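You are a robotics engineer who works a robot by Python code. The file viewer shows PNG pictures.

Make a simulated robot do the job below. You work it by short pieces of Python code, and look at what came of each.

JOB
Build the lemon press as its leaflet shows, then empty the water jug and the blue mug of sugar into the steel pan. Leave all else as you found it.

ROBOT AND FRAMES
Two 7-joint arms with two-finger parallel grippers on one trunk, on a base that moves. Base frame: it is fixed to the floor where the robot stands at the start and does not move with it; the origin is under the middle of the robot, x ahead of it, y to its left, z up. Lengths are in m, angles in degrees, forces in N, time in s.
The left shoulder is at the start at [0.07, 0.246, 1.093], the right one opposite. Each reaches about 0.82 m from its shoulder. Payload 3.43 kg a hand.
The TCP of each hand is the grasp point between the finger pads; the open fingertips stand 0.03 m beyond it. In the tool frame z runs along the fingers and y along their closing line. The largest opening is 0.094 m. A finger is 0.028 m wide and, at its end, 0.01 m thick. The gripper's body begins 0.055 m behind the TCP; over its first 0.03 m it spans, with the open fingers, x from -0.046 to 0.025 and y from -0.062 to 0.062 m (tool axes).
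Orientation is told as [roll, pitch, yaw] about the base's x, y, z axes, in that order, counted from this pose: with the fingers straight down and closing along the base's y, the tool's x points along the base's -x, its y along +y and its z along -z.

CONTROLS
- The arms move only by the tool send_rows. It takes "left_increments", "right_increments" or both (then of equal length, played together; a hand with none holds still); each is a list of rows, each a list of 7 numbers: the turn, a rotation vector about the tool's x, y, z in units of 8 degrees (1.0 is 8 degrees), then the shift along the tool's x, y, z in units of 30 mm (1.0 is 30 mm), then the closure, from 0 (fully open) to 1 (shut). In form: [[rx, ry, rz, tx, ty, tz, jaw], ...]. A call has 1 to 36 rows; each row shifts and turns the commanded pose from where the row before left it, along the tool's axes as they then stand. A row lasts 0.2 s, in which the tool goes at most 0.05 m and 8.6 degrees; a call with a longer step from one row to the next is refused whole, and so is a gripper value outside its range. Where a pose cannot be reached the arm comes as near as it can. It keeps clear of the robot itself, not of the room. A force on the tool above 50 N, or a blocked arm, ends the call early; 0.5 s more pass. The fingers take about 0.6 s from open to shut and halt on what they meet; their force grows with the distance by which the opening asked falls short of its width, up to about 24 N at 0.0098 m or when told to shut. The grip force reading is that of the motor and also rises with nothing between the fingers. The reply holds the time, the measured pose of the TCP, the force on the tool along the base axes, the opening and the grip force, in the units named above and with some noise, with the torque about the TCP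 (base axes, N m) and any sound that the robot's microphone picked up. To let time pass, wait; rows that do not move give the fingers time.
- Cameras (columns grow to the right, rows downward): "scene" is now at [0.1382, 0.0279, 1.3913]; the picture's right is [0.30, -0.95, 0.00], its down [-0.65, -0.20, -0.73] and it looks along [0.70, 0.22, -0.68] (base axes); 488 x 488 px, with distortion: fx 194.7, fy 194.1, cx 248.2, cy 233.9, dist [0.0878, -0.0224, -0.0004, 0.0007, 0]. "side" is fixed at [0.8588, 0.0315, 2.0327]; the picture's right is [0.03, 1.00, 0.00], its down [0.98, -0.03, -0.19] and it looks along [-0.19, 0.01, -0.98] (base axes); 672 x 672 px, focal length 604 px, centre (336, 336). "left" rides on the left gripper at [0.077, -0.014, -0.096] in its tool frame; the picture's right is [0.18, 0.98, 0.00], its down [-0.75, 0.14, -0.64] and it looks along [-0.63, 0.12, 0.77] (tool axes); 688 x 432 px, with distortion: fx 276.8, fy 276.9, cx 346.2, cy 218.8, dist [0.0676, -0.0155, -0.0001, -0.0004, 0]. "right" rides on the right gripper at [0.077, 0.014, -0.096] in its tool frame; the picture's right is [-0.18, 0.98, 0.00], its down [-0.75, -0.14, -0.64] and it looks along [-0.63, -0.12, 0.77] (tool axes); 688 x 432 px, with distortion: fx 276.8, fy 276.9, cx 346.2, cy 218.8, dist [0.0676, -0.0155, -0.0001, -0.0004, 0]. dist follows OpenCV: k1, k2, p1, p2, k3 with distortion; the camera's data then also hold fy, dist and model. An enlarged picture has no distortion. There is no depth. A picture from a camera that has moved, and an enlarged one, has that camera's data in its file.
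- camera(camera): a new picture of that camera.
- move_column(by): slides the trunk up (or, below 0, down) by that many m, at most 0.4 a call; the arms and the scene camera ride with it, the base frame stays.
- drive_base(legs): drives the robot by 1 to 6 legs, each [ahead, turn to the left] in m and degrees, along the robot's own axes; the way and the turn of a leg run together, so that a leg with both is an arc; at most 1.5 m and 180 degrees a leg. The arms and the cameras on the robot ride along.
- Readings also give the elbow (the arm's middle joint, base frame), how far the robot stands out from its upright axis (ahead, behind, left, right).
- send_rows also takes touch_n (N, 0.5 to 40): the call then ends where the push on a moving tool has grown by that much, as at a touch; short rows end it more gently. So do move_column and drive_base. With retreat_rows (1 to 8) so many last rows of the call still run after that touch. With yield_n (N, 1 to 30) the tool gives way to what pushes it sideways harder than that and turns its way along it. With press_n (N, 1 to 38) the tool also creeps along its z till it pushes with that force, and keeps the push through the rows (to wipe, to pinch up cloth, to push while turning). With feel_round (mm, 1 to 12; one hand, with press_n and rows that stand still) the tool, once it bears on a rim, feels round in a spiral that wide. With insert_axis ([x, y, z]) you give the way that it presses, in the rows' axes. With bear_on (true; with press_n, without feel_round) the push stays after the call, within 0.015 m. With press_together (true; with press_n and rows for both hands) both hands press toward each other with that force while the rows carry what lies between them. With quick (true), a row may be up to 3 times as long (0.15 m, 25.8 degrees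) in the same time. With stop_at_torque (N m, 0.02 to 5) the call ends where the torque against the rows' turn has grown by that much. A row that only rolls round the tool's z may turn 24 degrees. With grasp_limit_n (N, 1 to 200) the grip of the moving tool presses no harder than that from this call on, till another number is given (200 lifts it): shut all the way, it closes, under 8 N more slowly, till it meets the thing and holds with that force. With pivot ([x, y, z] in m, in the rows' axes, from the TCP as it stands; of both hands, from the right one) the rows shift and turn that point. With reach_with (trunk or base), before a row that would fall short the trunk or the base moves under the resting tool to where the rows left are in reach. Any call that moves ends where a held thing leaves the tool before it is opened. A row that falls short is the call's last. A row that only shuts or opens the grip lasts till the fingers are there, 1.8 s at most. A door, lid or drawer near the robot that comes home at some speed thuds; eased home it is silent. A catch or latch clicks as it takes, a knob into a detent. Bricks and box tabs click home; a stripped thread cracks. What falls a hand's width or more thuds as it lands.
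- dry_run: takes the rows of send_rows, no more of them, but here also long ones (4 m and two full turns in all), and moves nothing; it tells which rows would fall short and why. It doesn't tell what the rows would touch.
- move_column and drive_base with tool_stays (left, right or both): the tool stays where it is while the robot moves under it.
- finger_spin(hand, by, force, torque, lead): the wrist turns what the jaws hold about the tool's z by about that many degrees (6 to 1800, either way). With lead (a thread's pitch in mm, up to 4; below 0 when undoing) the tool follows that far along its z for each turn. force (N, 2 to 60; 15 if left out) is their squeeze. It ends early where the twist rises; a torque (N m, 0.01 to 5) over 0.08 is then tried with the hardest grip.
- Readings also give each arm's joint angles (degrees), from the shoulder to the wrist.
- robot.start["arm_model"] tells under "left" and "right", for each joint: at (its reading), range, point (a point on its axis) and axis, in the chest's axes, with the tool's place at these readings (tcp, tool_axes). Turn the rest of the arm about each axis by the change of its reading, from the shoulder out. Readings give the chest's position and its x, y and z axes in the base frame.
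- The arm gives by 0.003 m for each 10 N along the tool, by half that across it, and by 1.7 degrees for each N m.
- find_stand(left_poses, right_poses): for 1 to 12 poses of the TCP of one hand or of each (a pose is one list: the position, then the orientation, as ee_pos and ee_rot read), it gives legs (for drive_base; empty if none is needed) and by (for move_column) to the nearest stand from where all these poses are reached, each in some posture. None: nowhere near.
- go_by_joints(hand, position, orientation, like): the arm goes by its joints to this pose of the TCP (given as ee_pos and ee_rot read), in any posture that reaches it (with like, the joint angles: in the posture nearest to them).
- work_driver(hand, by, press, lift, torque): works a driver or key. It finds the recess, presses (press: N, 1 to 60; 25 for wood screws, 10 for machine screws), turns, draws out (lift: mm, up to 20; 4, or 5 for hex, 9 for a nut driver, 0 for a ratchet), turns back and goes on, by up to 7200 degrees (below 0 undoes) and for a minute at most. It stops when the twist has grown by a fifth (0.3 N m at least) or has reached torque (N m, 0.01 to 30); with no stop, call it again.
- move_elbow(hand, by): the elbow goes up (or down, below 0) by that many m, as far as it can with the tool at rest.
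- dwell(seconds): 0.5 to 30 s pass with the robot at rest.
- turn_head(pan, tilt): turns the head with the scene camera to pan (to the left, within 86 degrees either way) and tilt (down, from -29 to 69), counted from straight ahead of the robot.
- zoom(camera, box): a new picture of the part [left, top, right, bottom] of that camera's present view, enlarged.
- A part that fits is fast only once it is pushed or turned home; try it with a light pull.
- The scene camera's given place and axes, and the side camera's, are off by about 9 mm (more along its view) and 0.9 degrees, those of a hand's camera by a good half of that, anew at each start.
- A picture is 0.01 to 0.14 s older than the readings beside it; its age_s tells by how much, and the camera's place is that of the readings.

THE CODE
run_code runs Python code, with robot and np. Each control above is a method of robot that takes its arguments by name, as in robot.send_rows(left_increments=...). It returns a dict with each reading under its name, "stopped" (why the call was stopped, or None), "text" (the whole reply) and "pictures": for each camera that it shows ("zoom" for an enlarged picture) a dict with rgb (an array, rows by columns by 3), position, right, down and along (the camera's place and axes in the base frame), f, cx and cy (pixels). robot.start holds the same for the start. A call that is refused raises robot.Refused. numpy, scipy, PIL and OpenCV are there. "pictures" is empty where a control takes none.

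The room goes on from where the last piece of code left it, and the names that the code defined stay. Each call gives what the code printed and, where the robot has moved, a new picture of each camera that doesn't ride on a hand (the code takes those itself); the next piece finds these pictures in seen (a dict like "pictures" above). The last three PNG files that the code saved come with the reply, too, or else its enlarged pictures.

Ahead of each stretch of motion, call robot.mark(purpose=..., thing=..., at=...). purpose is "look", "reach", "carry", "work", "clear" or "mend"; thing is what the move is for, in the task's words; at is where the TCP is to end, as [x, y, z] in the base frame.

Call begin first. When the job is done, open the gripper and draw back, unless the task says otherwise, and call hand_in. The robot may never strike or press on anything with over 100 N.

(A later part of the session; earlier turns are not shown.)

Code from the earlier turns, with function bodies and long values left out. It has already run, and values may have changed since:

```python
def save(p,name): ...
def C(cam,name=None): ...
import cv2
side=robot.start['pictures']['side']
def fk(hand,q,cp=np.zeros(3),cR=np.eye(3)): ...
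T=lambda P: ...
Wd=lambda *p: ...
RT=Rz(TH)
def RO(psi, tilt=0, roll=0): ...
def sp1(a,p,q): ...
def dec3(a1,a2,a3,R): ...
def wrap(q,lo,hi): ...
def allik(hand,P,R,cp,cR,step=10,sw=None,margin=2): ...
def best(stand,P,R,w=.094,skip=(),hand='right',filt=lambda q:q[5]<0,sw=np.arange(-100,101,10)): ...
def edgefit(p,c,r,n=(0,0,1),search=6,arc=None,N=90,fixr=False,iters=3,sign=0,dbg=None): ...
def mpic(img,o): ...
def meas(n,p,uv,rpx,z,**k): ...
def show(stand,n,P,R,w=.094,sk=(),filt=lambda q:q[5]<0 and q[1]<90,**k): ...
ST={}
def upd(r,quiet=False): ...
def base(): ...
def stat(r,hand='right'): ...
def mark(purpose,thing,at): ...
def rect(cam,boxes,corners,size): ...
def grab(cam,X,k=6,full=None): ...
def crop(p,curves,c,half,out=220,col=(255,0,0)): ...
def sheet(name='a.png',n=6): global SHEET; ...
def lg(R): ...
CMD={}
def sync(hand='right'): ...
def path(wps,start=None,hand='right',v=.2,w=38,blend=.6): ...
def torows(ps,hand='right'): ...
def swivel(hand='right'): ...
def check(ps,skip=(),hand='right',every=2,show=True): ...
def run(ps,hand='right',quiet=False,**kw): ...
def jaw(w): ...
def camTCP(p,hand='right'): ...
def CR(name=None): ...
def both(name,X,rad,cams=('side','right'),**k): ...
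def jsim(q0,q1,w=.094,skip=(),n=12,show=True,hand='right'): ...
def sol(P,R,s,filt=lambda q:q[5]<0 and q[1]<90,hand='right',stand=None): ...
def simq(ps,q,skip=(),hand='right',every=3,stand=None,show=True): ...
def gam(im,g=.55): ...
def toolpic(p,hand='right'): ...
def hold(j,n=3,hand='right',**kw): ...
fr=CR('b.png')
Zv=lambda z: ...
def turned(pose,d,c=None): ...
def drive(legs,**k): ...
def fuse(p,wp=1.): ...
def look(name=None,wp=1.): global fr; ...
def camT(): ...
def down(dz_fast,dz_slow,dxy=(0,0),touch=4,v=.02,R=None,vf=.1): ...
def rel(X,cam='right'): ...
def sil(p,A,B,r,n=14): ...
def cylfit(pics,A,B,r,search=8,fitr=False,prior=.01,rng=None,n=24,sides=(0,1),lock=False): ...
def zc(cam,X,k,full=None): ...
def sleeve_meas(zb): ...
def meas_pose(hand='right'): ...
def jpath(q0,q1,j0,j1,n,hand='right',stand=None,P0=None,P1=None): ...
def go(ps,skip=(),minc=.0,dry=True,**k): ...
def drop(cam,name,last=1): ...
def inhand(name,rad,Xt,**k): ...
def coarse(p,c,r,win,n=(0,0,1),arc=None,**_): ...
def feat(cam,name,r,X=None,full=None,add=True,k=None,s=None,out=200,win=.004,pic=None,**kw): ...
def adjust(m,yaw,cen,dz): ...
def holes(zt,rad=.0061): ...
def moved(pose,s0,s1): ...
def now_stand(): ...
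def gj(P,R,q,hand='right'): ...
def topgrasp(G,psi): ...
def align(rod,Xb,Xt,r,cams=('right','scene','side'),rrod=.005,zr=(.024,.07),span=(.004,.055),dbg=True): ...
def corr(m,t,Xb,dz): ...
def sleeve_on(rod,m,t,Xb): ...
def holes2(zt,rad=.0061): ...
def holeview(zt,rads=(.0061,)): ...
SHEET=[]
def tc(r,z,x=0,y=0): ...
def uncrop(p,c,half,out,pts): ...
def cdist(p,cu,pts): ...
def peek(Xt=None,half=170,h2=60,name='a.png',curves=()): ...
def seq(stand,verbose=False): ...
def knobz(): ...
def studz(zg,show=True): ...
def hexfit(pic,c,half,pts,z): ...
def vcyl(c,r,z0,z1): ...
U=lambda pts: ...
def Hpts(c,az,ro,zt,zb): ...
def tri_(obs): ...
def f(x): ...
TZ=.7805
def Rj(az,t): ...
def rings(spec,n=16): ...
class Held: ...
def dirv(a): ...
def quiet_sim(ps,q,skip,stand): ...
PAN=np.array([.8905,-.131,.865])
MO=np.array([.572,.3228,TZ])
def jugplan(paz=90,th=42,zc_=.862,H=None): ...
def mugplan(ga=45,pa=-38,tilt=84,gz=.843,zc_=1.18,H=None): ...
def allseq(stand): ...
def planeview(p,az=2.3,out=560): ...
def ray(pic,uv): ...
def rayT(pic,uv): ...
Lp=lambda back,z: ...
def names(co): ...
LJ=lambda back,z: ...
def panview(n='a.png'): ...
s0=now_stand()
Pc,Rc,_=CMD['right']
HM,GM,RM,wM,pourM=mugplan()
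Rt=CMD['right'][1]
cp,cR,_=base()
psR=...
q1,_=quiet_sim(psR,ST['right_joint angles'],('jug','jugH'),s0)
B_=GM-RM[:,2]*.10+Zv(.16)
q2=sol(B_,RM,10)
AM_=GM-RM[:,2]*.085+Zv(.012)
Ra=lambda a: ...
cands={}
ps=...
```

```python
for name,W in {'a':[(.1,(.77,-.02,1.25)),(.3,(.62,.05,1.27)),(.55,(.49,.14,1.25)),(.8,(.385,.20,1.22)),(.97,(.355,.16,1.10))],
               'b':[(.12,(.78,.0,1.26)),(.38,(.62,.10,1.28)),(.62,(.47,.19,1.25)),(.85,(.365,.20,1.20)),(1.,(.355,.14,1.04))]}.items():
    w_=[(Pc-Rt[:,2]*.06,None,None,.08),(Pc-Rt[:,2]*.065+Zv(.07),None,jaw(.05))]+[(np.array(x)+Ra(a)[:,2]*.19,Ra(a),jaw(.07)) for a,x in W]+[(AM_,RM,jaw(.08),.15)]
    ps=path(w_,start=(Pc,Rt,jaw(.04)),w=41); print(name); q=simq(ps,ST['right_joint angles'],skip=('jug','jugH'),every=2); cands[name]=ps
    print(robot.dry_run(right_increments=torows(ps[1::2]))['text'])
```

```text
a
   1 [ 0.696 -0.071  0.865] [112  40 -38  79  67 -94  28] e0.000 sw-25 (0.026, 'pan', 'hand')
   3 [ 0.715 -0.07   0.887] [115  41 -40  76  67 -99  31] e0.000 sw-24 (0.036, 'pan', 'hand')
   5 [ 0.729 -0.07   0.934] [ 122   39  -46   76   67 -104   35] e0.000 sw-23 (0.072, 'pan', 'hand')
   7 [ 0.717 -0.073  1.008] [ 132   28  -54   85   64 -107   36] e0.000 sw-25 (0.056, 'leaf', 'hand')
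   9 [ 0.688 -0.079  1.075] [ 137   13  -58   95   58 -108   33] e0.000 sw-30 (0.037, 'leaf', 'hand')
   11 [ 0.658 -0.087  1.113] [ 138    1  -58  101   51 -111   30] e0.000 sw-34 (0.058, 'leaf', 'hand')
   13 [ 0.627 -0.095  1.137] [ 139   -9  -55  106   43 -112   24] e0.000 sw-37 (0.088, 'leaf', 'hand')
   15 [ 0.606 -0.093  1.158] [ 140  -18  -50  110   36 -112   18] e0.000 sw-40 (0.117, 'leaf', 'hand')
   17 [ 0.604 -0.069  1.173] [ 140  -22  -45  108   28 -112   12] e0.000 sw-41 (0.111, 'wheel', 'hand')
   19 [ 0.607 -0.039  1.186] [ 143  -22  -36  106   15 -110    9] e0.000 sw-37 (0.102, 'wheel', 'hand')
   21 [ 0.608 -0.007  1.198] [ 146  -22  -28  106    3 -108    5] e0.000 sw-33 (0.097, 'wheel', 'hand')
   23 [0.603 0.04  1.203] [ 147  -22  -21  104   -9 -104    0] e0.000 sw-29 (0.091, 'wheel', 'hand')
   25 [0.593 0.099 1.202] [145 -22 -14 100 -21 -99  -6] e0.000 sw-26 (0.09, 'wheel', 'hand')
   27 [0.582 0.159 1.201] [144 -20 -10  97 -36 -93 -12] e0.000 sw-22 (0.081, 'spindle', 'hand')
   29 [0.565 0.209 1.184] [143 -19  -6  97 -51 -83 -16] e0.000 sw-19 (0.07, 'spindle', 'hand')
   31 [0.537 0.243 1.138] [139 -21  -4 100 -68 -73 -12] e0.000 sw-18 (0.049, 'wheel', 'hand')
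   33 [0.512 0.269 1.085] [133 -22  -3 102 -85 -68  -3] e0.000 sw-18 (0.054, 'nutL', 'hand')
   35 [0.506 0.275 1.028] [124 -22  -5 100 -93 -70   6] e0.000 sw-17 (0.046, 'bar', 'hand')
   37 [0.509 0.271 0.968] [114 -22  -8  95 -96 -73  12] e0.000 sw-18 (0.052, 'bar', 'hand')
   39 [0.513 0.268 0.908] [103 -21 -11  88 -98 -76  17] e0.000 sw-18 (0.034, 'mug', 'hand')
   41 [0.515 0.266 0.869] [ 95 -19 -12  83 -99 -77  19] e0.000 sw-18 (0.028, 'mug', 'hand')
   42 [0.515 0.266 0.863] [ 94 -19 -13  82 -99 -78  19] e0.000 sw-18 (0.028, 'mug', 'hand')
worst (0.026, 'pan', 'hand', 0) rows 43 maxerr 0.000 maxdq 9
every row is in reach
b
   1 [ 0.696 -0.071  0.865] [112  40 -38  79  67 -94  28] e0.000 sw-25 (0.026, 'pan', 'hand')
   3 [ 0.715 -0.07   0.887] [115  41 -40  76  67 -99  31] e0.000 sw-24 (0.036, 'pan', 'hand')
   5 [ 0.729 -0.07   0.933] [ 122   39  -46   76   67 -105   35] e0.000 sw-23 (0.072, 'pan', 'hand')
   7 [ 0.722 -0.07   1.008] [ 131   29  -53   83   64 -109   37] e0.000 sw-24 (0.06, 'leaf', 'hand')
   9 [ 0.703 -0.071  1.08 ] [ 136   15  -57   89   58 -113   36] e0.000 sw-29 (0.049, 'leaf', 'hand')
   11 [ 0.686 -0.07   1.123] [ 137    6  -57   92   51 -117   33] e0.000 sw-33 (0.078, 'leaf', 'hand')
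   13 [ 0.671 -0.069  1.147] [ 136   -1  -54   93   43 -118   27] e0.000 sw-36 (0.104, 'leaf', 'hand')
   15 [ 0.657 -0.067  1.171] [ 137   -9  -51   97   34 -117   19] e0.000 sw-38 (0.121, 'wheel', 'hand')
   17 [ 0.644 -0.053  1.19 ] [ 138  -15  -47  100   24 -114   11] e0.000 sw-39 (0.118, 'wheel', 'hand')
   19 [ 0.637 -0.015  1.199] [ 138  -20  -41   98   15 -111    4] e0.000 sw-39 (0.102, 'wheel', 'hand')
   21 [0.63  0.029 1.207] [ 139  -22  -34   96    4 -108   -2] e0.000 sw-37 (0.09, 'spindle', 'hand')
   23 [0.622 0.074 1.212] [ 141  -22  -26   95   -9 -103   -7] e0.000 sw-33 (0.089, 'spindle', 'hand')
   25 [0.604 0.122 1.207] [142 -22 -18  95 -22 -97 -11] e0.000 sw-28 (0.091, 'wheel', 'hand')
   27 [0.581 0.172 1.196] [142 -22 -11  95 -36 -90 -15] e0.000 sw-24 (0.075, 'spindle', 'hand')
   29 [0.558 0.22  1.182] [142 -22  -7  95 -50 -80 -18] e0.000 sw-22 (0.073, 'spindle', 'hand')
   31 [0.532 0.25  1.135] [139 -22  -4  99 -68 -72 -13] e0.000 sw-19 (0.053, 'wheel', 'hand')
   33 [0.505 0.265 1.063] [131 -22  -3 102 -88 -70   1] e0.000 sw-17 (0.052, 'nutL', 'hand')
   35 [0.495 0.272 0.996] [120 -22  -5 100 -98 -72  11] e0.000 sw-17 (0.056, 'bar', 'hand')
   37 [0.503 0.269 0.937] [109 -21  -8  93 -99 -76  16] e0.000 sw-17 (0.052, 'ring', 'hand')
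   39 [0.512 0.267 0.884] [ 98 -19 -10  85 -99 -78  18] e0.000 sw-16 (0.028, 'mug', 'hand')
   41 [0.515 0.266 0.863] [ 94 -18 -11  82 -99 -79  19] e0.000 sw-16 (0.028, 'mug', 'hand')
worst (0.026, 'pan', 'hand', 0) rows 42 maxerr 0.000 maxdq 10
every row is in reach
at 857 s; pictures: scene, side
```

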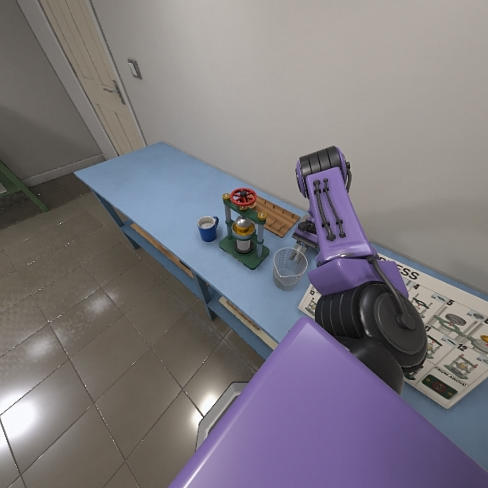

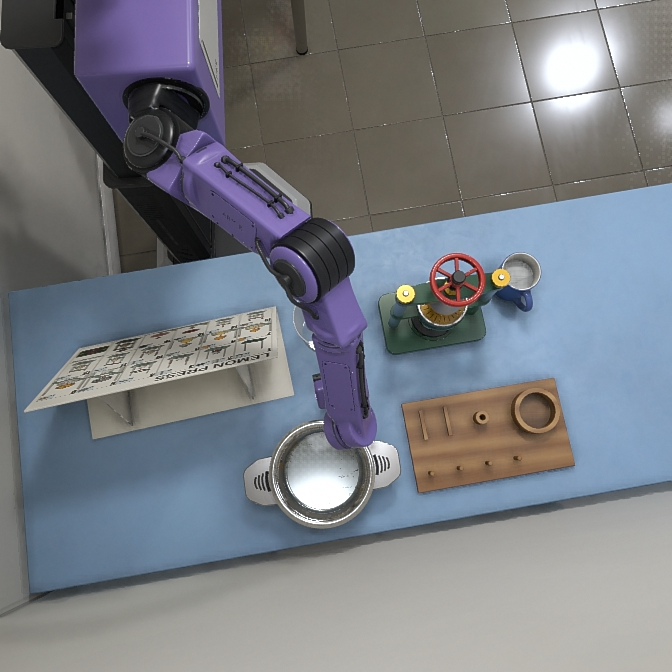

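```python
mark('clear','water jug',Pc-Rt[:,2]*.06)
hold(jaw(.04),1,quiet=True)
ps=[(a,b,(0. if i>=31 else c)) for i,(a,b,c) in enumerate(cands['b'])]
mark('reach','blue mug',GM)
r=go(ps[:31],skip=('jug','jugH'))
if np.linalg.norm(meas_pose()[0]-ps[30][0])<.006:
    r=go(ps[31:],skip=())
    look('a.png'); Pq,Rq=camTCP(fr); SHEET.clear()
    c,rr=feat('right','mug',.0385,X=Wd([MO[0],MO[1],.874]),full=fr,add=False,win=.004,out=400); print(Rq.T@(T(c)-Pq))
    now_=C('side'); a=side['rgb'][270:390,270:390]; b=now_['rgb'][270:390,270:390]
    SHEET+= [cv2.resize(a,(400,400)),cv2.resize(b,(400,400))]; sheet('b.png')
```

```text
worst (0.026, 'pan', 'hand', 0) rows 31 maxerr 0.000 maxdq 8
t 864.5 stop: None | P [0.543  0.2377 1.163 ] zax [ 0.964  0.246 -0.098] psi 13.8 F [-0.1  0.3  1. ] w 0.0704 g 0.2 q [140  -8   5  97 -66 -90 -11] base [ 0.133 -0.31   1.204] 84.0
    {"right joints allow a turn about the tool's z of": [60.0, -170.0]}
    err mm [-2.5 -0.1 -0.3] deg 0.25 swivel -3
worst (0.032, 'mug', 'hand', 9) rows 11 maxerr 0.000 maxdq 9
t 867.1 stop: None | P [0.515  0.2668 0.8639] zax [ 0.704  0.703 -0.101] psi 44.9 F [-0.2 -0.5  0.1] w 0.0942 g 0.1 q [  95   -8   -1   81 -105  -87   17] base [ 0.133 -0.31   1.203] 84.0
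    {"right joints allow a turn about the tool's z of": [190.0, -190.0]}
    err mm [-0.1  0.9  0.4] deg 0.45 swivel -3
cam-cmd [-0.8 -1.4 -0.6] [0.34 0.15 0.04] meas-cmd [-0.1  0.9  0.4] [ 0.43  0.13 -0.07]
right mug [0.5733 0.3226 0.874 ] d [ 1.3 -0.2] D 77.6 e 0.46
[0.0195 0.0007 0.0813]
at 867 s; pictures: scene, side, a.png, b.png
```

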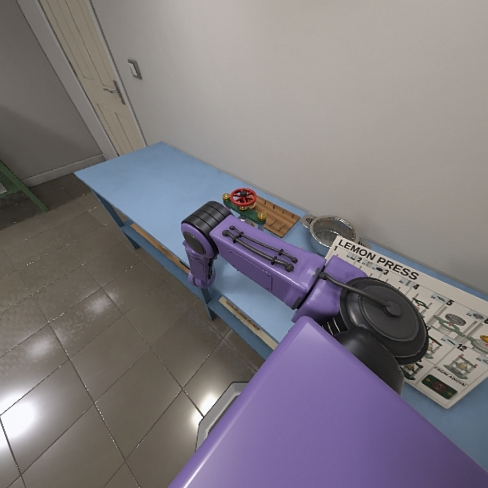

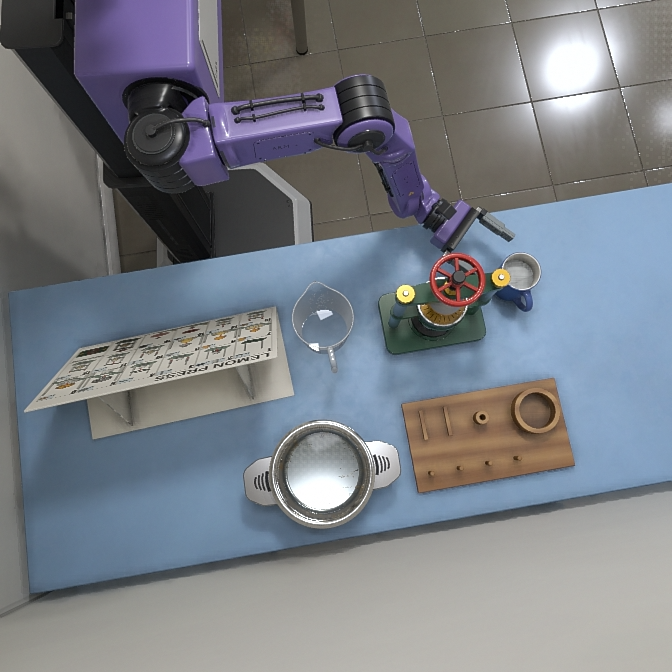

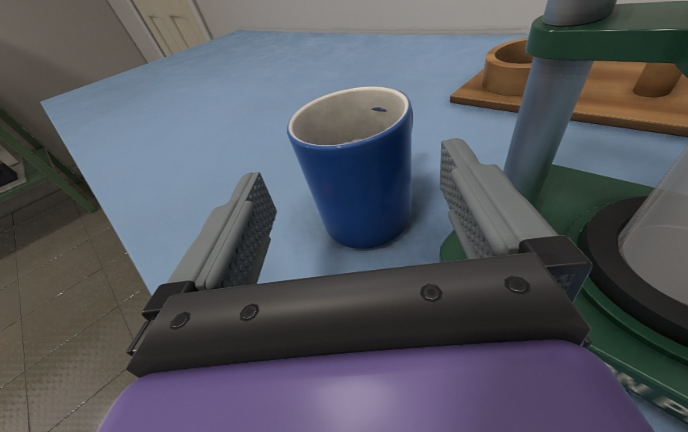

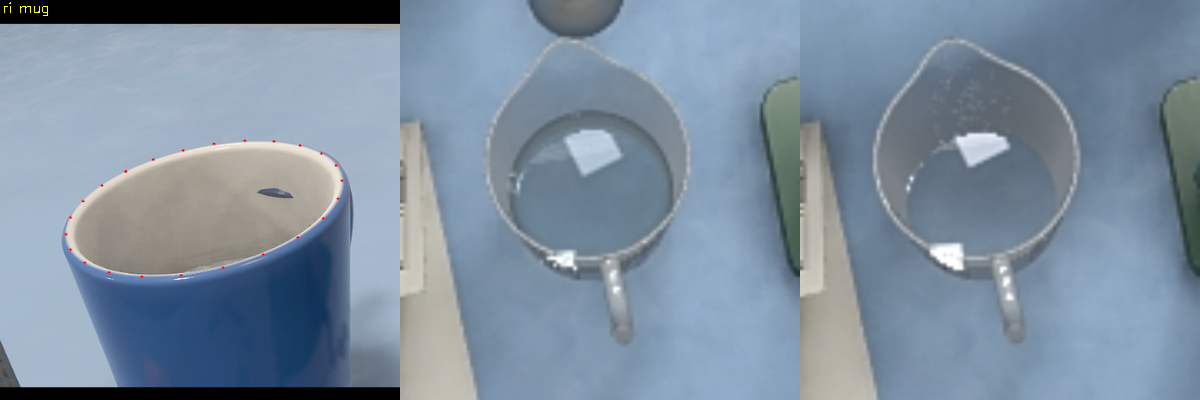

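```python
Gp=np.r_[T(c)[:2],.843]+RM[:,2]*.004; G1=CMD['right'][0]+(Gp-Pq); print(G1,GM)
run(path([(G1-RM[:,2]*.025+Zv(.002),RM,0.)],v=.08,blend=.3),quiet=True)
r=run(path([(G1,RM,0.)],v=.025,blend=0),touch_n=3)
look('a.png'); Pq,Rq=camTCP(fr); SHEET.clear()
c,rr=feat('right','mug',.0385,X=Wd([MO[0],MO[1],.874]),full=fr,add=False,win=.004,out=400); print(Rq.T@(T(c)-Pq))
save(np.zeros((4,4,3),np.uint8),'n.png')
```

```text
[0.5767 0.3267 0.8431] [0.5748 0.3256 0.8426]
t 870.6 stop: None | P [0.576  0.326  0.8442] zax [ 0.705  0.701 -0.103] psi 44.9 F [ 0.6  0.4 -0.5] w 0.0942 g 0.1 q [  84   -2   -5   57 -112  -72    4] base [ 0.133 -0.31   1.204] 84.0
    {"right joints allow a turn about the tool's z of": [180.0, -180.0]}
    err mm [-0.7 -0.7  1.1] deg 0.21 swivel -6
cam-cmd [-0.9 -0.6 -1.6] [ 0.01 -0.11 -0.01] meas-cmd [-0.7 -0.7  1.1] [-0.01 -0.15 -0.14]
right mug [0.5717 0.3224 0.874 ] d [-0.3 -0.4] D 76.9 e 0.30
[ 0.0318 -0.0003 -0.0087]
at 871 s; pictures: scene, side, a.png
```

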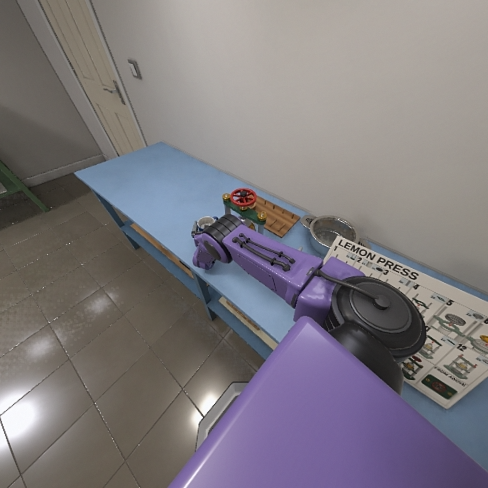

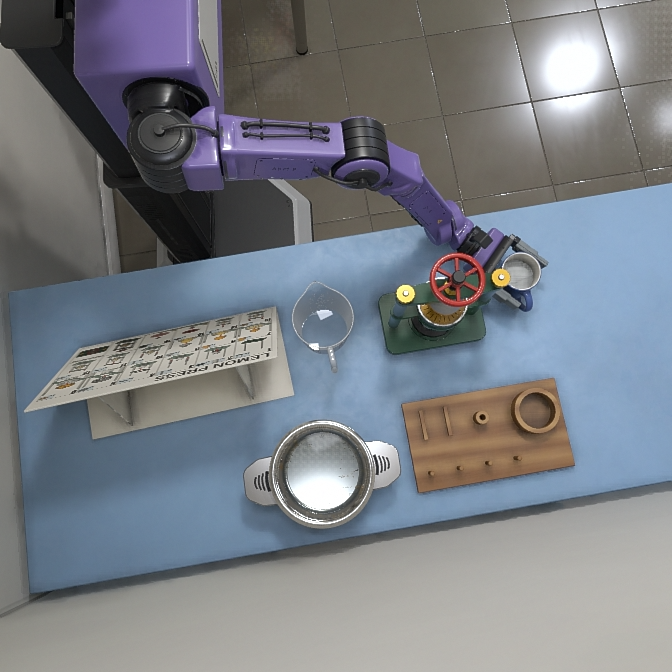

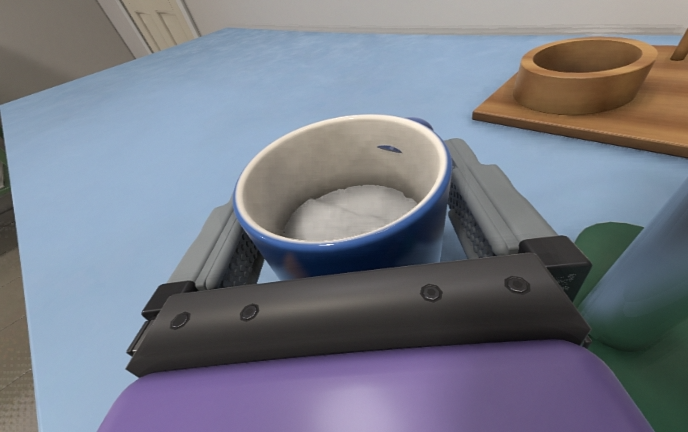

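```python
r=hold(1,1); look(); refM=fr; GM1=CMD['right'][0].copy(); RM1=CMD['right'][1].copy()
mark('carry','blue mug',(.87,-.16,1.02))
r=run(path([(GM1+Zv(.03),None,None)],v=.05,blend=.4)+[(GM1+Zv(.03),RM1,1.)]*2)
print(ST['right_mean force'],RT.T@ST['right_wrist_torque'])
look(); Pq,Rq=camTCP(fr)
save(np.hstack([refM['rgb'][80:320,140:560],fr['rgb'][80:320,140:560],(np.abs(refM['rgb'].astype(int)-fr['rgb'])[80:320,140:560]*3).clip(0,255).astype(np.uint8)]),'a.png')
MO1=np.array([GM1[0],GM1[1],TZ])-RM1[:,2]*[1,1,0]*.0054
HM=Held(MO1,Rj(135,0),GM1,RM1,HM.pts,HM.lip)
_,_,_,wM,pourM=mugplan(H=HM)
wM=[(GM1+[-.01,.02,.20],RM1,None,.18),(np.array([.60,.33,1.17]),RM1,None),(np.array([.76,.17,1.19]),RO(5,84),None),(np.array([.85,-.08,1.14]),RO(-36,84),None)]+wM[-1:]
ps=path(wM+pourM[:2],w=32,v=.18); q=simq(ps,ST['right_joint angles'],skip=('mug',),every=2); print(HM.clear(ps,('mug','table')),len(ps))
ps2=path(pourM[2:],start=ps[-1],w=15); q=simq(ps2,q,skip=('mug',),every=3); print(HM.clear(ps2,('mug','table')),len(ps2))
print(robot.dry_run(right_increments=torows(ps[1::2]+ps2[2::3]))['text'])
```

```text
t 872.0 stop: None | P [0.5761 0.3261 0.8438] zax [ 0.705  0.701 -0.103] psi 44.9 F [ 0.1 -0.8 -0.2] w 0.0833 g 24.5 q [  84   -2   -5   57 -112  -72    4] base [ 0.133 -0.31   1.204] 84.0
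    {'right_mean force': [-0.17, -0.52, 0.09], "right joints allow a turn about the tool's z of": [180.0, -180.0]}
    err mm [-0.  -0.1  0.9] deg 0.11 swivel -6
cam-cmd [-0.2 -0.  -1.8] [-0.03  0.03  0.03] meas-cmd [-0.  -0.1  0.9] [-0.   -0.06 -0.09]
t 873.5 stop: None | P [0.5772 0.3276 0.875 ] zax [ 0.705  0.701 -0.105] psi 44.9 F [-0.5  0.5 -4.3] w 0.0833 g 24.1 q [  92   -2   -4   65 -114  -73    5] base [ 0.134 -0.309  1.201] 84.0
    {'right_mean force': [-0.18, -0.54, -4.58], "right joints allow a turn about the tool's z of": [200.0, -180.0]}
    err mm [1.2 1.4 2.4] deg 0.10 swivel -5
[-0.18, -0.54, -4.58] [ 0.0185 -0.0125 -0.01  ]
cam-cmd [ 0.8  0.1 -1. ] [-0.07  0.04 -0.02] meas-cmd [1.2 1.4 2.4] [-0.06  0.02 -0.07]
   1 [0.575 0.329 0.897] [  96   -2   -4   70 -113  -73    5] e0.000 sw-4 (0.037, 'ring', 'hand')
   3 [0.571 0.337 0.961] [ 107   -3   -3   79 -113  -71    2] e0.000 sw-4 (0.047, 'bar', 'hand')
   5 [0.57  0.343 1.031] [ 119   -3   -3   85 -113  -67   -4] e0.000 sw-4 (0.044, 'bar', 'hand')
   7 [0.581 0.339 1.1  ] [ 129   -2   -3   91 -114  -62   -9] e0.000 sw-3 (0.059, 'nutL', 'hand')
   9 [0.606 0.322 1.157] [ 138    0   -5   95 -113  -58  -15] e0.000 sw-3 (0.076, 'wheel', 'hand')
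   11 [0.649 0.281 1.176] [ 142    1   -8   98 -104  -61  -18] e0.000 sw-4 (0.068, 'wheel', 'hand')
   13 [0.699 0.231 1.182] [144   2 -13  99 -93 -66 -21] e0.000 sw-6 (0.057, 'spindle', 'hand')
   15 [0.746 0.179 1.187] [144   4 -17  99 -84 -70 -22] e0.000 sw-7 (0.054, 'spindle', 'hand')
   17 [0.779 0.118 1.18 ] [144   5 -22 101 -77 -75 -21] e0.000 sw-9 (0.052, 'spindle', 'wrist')
   19 [0.802 0.053 1.167] [144   7 -27 104 -71 -78 -17] e0.000 sw-10 (0.043, 'spindle', 'wrist')
   21 [ 0.826 -0.013  1.153] [143  10 -33 105 -66 -80 -15] e0.000 sw-12 (0.045, 'wheel', 'wrist')
   23 [ 0.846 -0.075  1.132] [141  14 -38 105 -64 -80 -12] e0.000 sw-14 (0.059, 'wheel', 'wrist')
   25 [ 0.856 -0.123  1.085] [135  19 -40 107 -67 -77  -5] e0.000 sw-17 (0.062, 'nutR', 'wrist')
   27 [ 0.861 -0.162  1.034] [128  23 -40 107 -72 -74   2] e0.000 sw-20 (0.057, 'leaf', 'hand')
   29 [ 0.859 -0.179  1.005] [125  27 -39 107 -74 -74  -3] e0.000 sw-20 (0.05, 'leaf', 'wrist')
   31 [ 0.854 -0.183  0.991] [124  29 -37 107 -75 -75 -13] e0.000 sw-19 (0.047, 'leaf', 'wrist')
   33 [ 0.853 -0.185  0.98 ] [124  31 -36 107 -76 -76 -25] e0.000 sw-17 (0.043, 'jugH', 'wrist')
   35 [ 0.853 -0.186  0.973] [124  32 -36 106 -77 -77 -33] e0.000 sw-16 (0.039, 'jugH', 'wrist')
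   36 [ 0.853 -0.187  0.972] [124  32 -35 106 -77 -77 -34] e0.000 sw-16 (0.038, 'jugH', 'wrist')
worst (0.034, 'ring', 'hand', 0) rows 37 maxerr 0.000 maxdq 6
(0.032, 'pan', 35) 37
   2 [ 0.854 -0.186  0.969] [124  33 -35 106 -77 -77 -38] e0.000 sw-15 (0.036, 'jugH', 'wrist')
   5 [ 0.856 -0.185  0.962] [124  35 -34 105 -78 -77 -47] e0.000 sw-14 (0.033, 'jugH', 'wrist')
   8 [ 0.858 -0.184  0.957] [124  36 -34 104 -78 -77 -57] e0.000 sw-12 (0.03, 'jugH', 'wrist')
   11 [ 0.861 -0.182  0.955] [124  37 -33 103 -79 -78 -66] e0.000 sw-11 (0.029, 'jugH', 'wrist')
   14 [ 0.865 -0.179  0.953] [125  38 -33 102 -79 -79 -76] e0.000 sw-10 (0.028, 'jugH', 'wrist')
   17 [ 0.869 -0.175  0.953] [125  39 -32 100 -79 -79 -86] e0.000 sw-8 (0.029, 'jugH', 'wrist')
   20 [ 0.875 -0.169  0.955] [125  40 -31  99 -79 -80 -96] e0.000 sw-7 (0.033, 'jugH', 'wrist')
   23 [ 0.88  -0.163  0.958] [ 126   41  -31   97  -78  -81 -106] e0.000 sw-5 (0.037, 'jugH', 'wrist')
   26 [ 0.884 -0.156  0.96 ] [ 126   42  -30   96  -78  -82 -117] e0.000 sw-4 (0.042, 'jugH', 'wrist')
   29 [ 0.888 -0.148  0.962] [ 126   42  -29   94  -78  -83 -127] e0.000 sw-2 (0.046, 'jugH', 'wrist')
   32 [ 0.892 -0.141  0.963] [ 126   43  -28   93  -77  -84 -136] e0.000 sw-1 (0.046, 'pan', 'hand')
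   34 [ 0.893 -0.14   0.964] [ 126   43  -27   92  -77  -85 -139] e0.000 sw-1 (0.044, 'pan', 'hand')
worst (0.028, 'jugH', 'wrist', 12) rows 35 maxerr 0.000 maxdq 3
(0.027, 'pan', 6) 35
every row is in reach
at 874 s; pictures: scene, side, a.png
```

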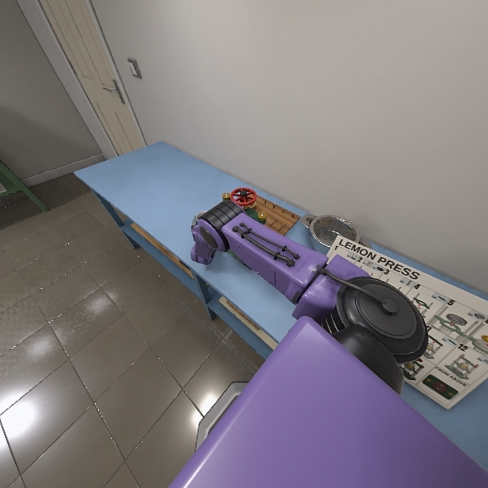

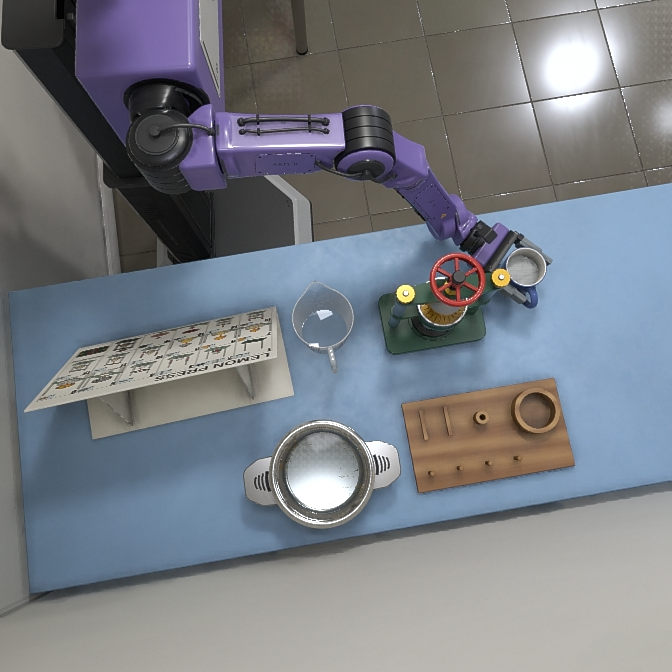

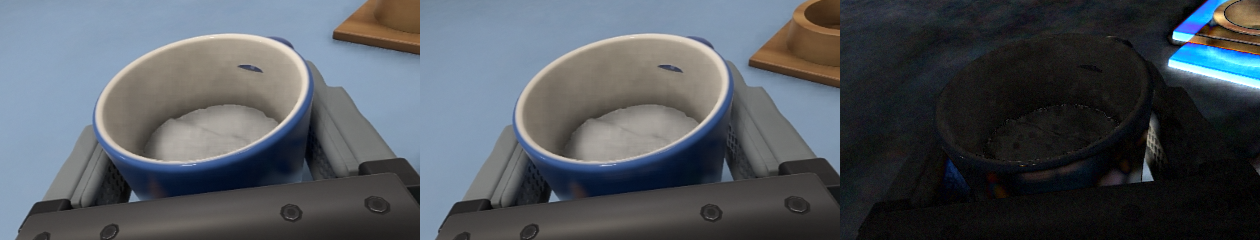

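```python
ps=path(wM+pourM[:1],w=32,v=.18); print(len(ps))
r=go(ps,skip=('mug',))
panview()
O_,R_=HM.body(*meas_pose()); print('lip',O_+R_@HM.lip)
ps2=path(pourM[1:],w=15); q=simq(ps2,ST['right_joint angles'],skip=('mug',),every=6); print(HM.clear(ps2,('mug','table')),len(ps2))
```

```text
33
worst (0.034, 'ring', 'hand', 0) rows 33 maxerr 0.000 maxdq 6
t 880.8 stop: None | P [ 0.8573 -0.1814  0.9941] zax [ 0.786 -0.606 -0.123] psi 325.0 F [ 0.9 -0.  -4.3] w 0.0832 g 23.7 q [123  28 -38 106 -75 -74 -11] base [ 0.134 -0.31   1.205] 84.0
    {"right joints allow a turn about the tool's z of": [290.0, -160.0]}
    err mm [3.5 1.9 1.7] deg 0.44 swivel -20
    resynced
cam-cmd [-1.8 -0.8 -2. ] [-0.13  0.09 -0.01] meas-cmd [0. 0. 0.] [0. 0. 0.]
lip [ 0.8789 -0.1427  1.0117]
   5 [ 0.855 -0.184  0.982] [123  30 -36 106 -76 -75 -23] e0.000 sw-18 (0.045, 'jugH', 'wrist')
   11 [ 0.854 -0.186  0.967] [123  33 -35 105 -77 -76 -40] e0.000 sw-15 (0.035, 'jugH', 'wrist')
   17 [ 0.859 -0.184  0.957] [123  36 -33 103 -78 -77 -59] e0.000 sw-12 (0.029, 'jugH', 'wrist')
   23 [ 0.866 -0.179  0.952] [123  39 -32 101 -79 -78 -79] e0.000 sw-10 (0.028, 'jugH', 'wrist')
   29 [ 0.876 -0.167  0.956] [124  40 -31  98 -78 -80 -99] e0.000 sw-7 (0.034, 'jugH', 'wrist')
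   35 [ 0.886 -0.154  0.96 ] [ 125   42  -29   95  -78  -82 -120] e0.000 sw-4 (0.043, 'jugH', 'wrist')
   41 [ 0.893 -0.14   0.964] [ 125   43  -27   92  -77  -84 -138] e0.000 sw-1 (0.044, 'pan', 'hand')
   42 [ 0.893 -0.14   0.964] [ 125   43  -27   92  -77  -84 -139] e0.000 sw-1 (0.044, 'pan', 'hand')
worst (0.028, 'jugH', 'wrist', 20) rows 43 maxerr 0.000 maxdq 3
(0.027, 'pan', 14) 43
at 881 s; pictures: scene, side, a.png
```

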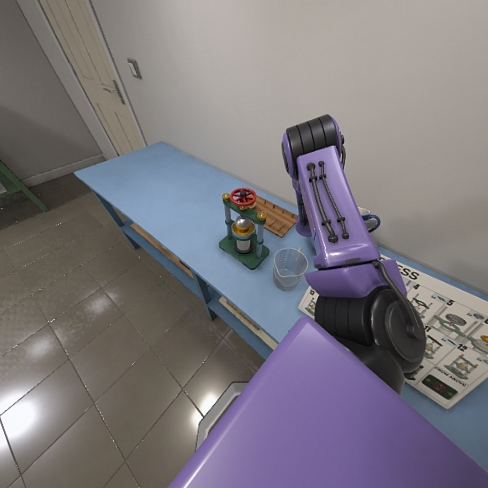

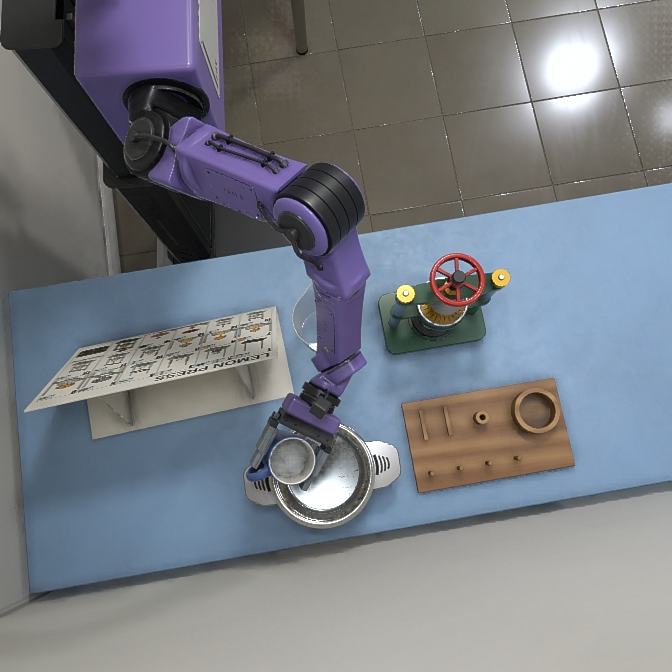

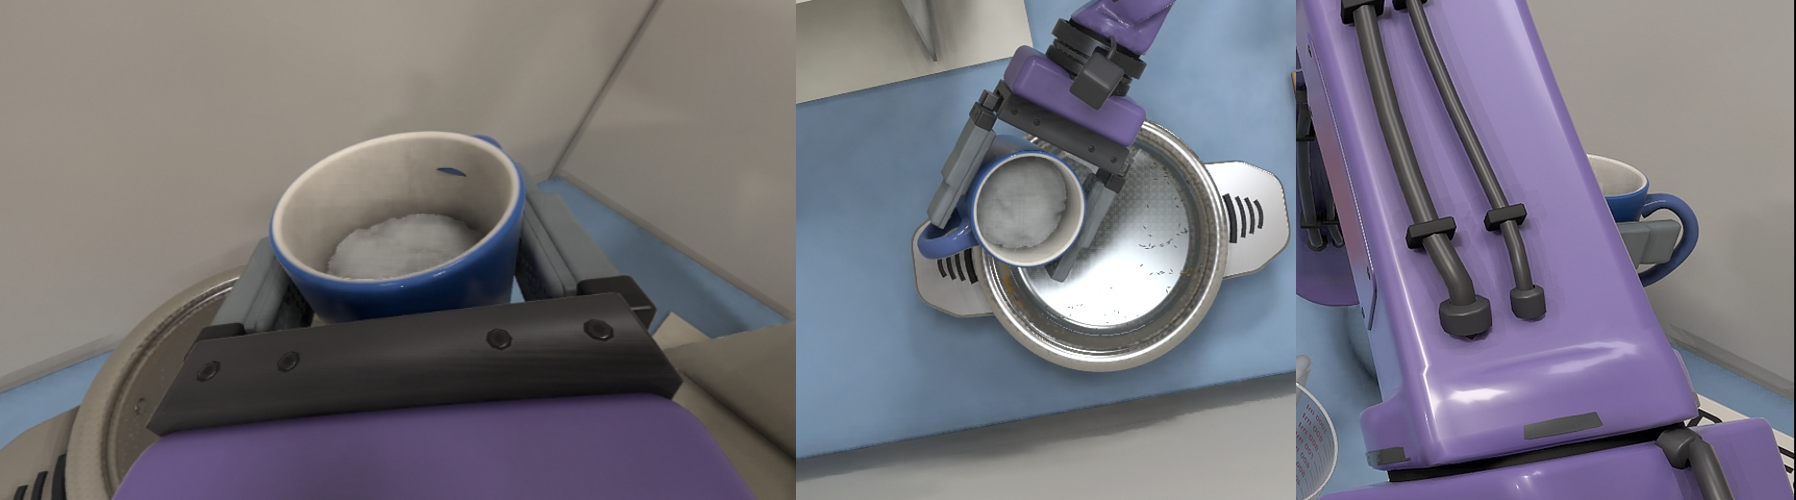

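```python
mark('work','blue mug',pourM[-1][0])
ps=path(pourM[1:4],w=15); print(len(ps))
r=go(ps,skip=('mug',))
panview()
```

```text
27
worst (0.028, 'jugH', 'wrist', 21) rows 27 maxerr 0.000 maxdq 3
t 887.4 stop: None | P [ 0.8666 -0.1779  0.9527] zax [ 0.769 -0.604 -0.21 ] psi 50.4 F [ 0.2  0.1 -4.8] w 0.0832 g 23.8 q [124  39 -32 100 -78 -78 -81] base [ 0.134 -0.31   1.206] 84.0
    {"right joints allow a turn about the tool's z of": [360.0, -90.0]}
    err mm [-0.5  0.   1. ] deg 0.40 swivel -9
cam-cmd [-2.8 -1.8 -0.1] [ 0.26 -0.04 -0.31] meas-cmd [-0.5  0.   1. ] [ 0.3  -0.11 -0.25]
at 888 s; pictures: scene, side, a.png
```

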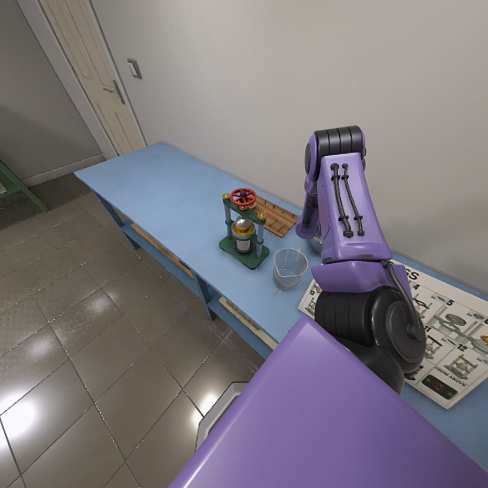

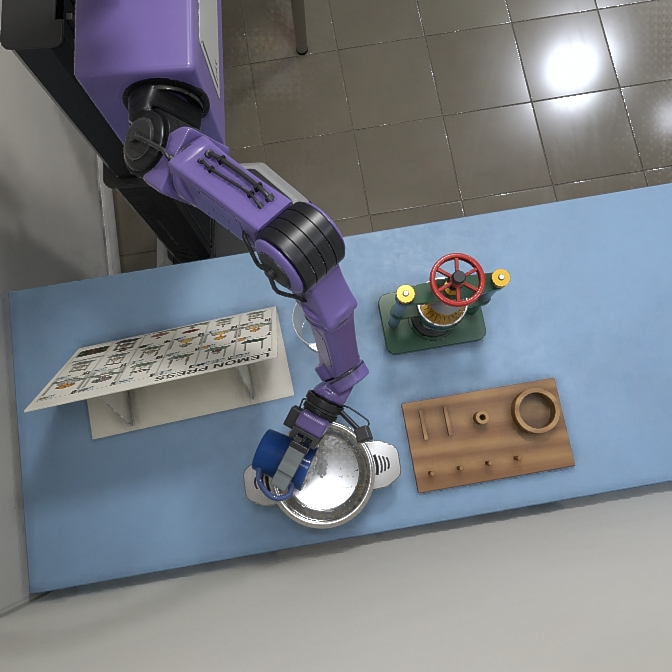

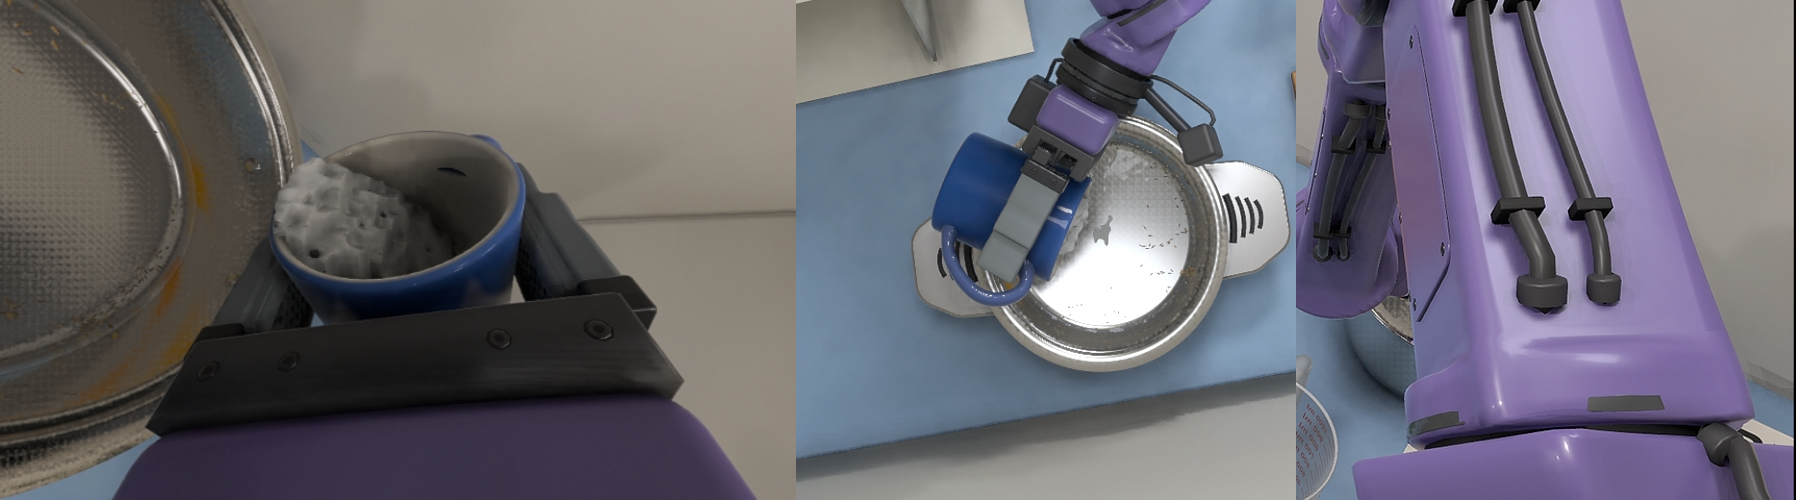

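```python
ps=path(pourM[4:],w=9); print(len(ps))
r=go(ps,skip=('mug',))
r=upd(robot.dwell(seconds=1.5),True); print(ST['right_mean force'])
panview()
```

```text
31
worst (0.028, 'jugH', 'wrist', 0) rows 31 maxerr 0.000 maxdq 2
t 897.3 stop: None | P [ 0.8932 -0.1388  0.9634] zax [ 0.77  -0.603 -0.208] psi 132.0 F [-0.7  0.4 -3.5] w 0.0832 g 23.5 q [ 125   43  -27   91  -77  -84 -139] base [ 0.135 -0.311  1.204] 84.0
    {"right joints allow a turn about the tool's z of": [360.0, -30.0]}
    err mm [ 0.1  0.9 -0.3] deg 0.15 swivel -2
[0.19, -0.01, -2.68]
cam-cmd [-1.2 -0.3  1.1] [ 0.09 -0.04  0.18] meas-cmd [-0.   1.  -0.1] [ 0.12 -0.05 -0.07]
at 899 s; pictures: scene, side, a.png
```

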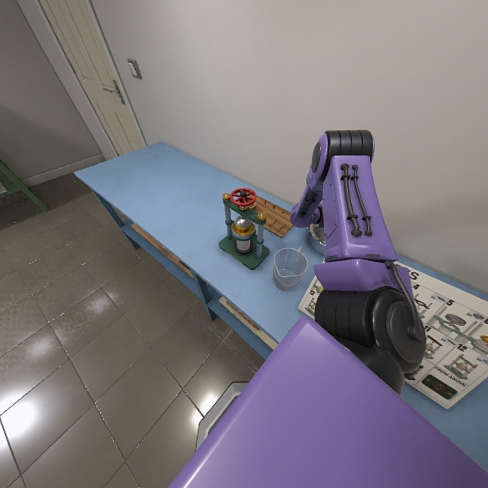

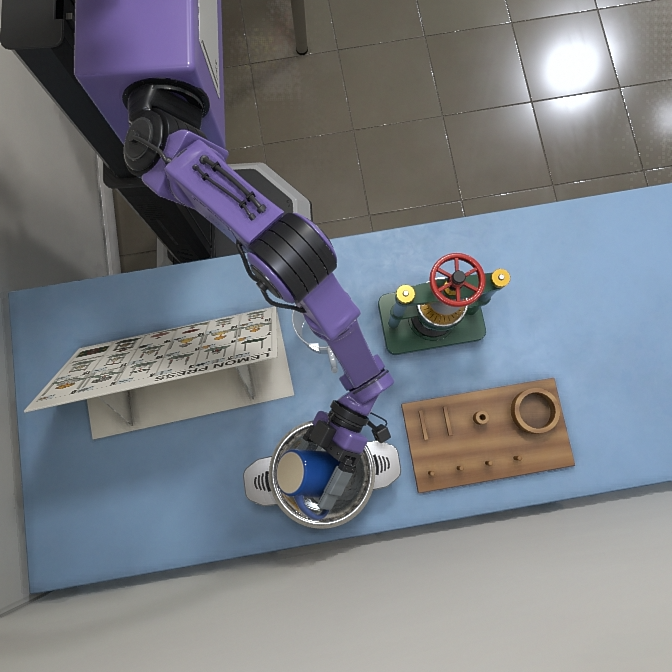

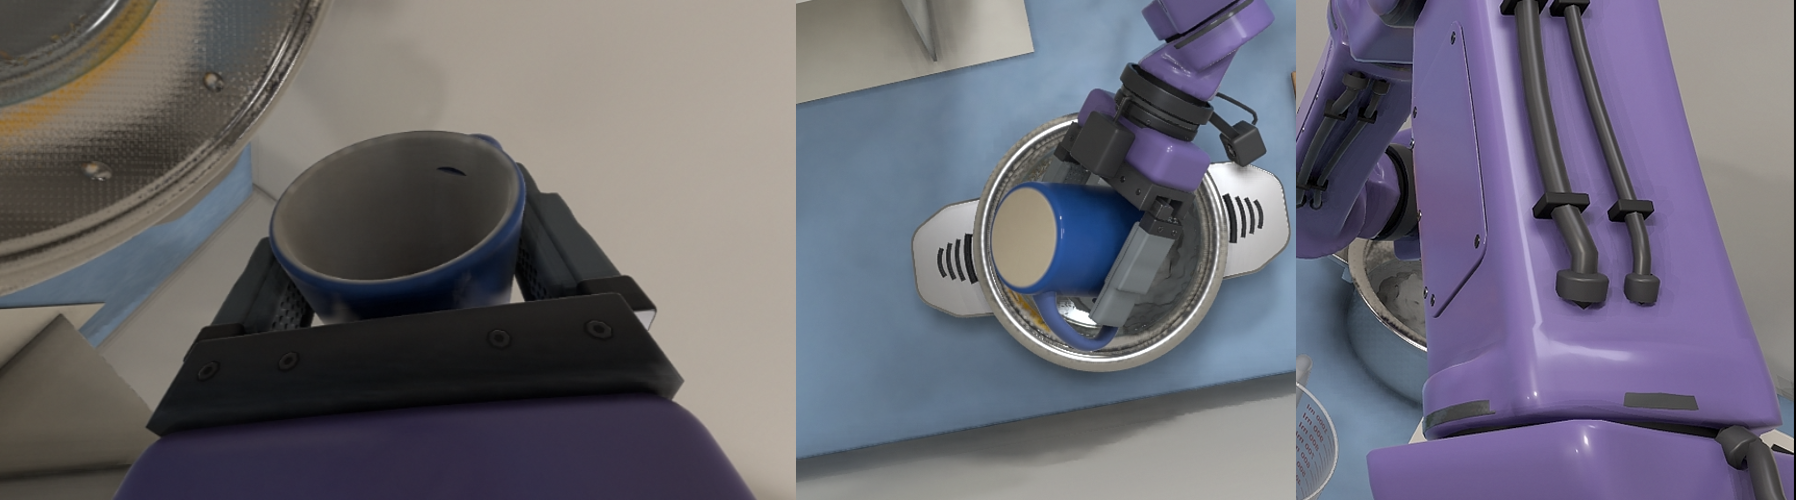

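```python
mark('carry','blue mug',GM1)
up_=lambda p_,dz:(p_[0]+Zv(dz),p_[1],None)
ps=path([up_(pourM[4],.015),up_(pourM[3],.035),up_(pourM[1],.05),(np.array([.856,-.125,1.09]),RO(-38,84),None)],w=40,v=.15)
print(HM.clear(ps,('mug','table')))
r=go(ps,skip=('mug',))
look(); O_,R_=HM.body(*meas_pose()); fsd=C('side'); a=zc('side',Wd(O_+Zv(.06)),6,fsd); b=zc('side',Wd(PAN),2.5,fsd)
save(np.hstack([cv2.resize(fr['rgb'],(796,500)),gam(crop(a,[],Wd(O_+Zv(.06)),260,500),.9),gam(crop(b,[],Wd(PAN),260,500),.9)]),'a.png')
```

```text
(0.047, 'pan', 0)
worst (0.042, 'leaf', 'wrist', 11) rows 21 maxerr 0.000 maxdq 9
t 903.5 stop: None | P [ 0.8565 -0.1249  1.088 ] zax [ 0.781 -0.616 -0.105] psi 321.8 F [-0.2  0.  -2.9] w 0.0832 g 24.0 q [134  17 -41 106 -64 -76  -7] base [ 0.135 -0.311  1.205] 84.0
    {"right joints allow a turn about the tool's z of": [270.0, -170.0]}
    err mm [ 0.5  0.1 -2. ] deg 0.27 swivel -19
cam-cmd [-0.7 -0.1 -2. ] [-0.12  0.08 -0.1 ] meas-cmd [ 0.5  0.1 -2. ] [-0.1   0.08 -0.24]
at 904 s; pictures: scene, side, a.png
```

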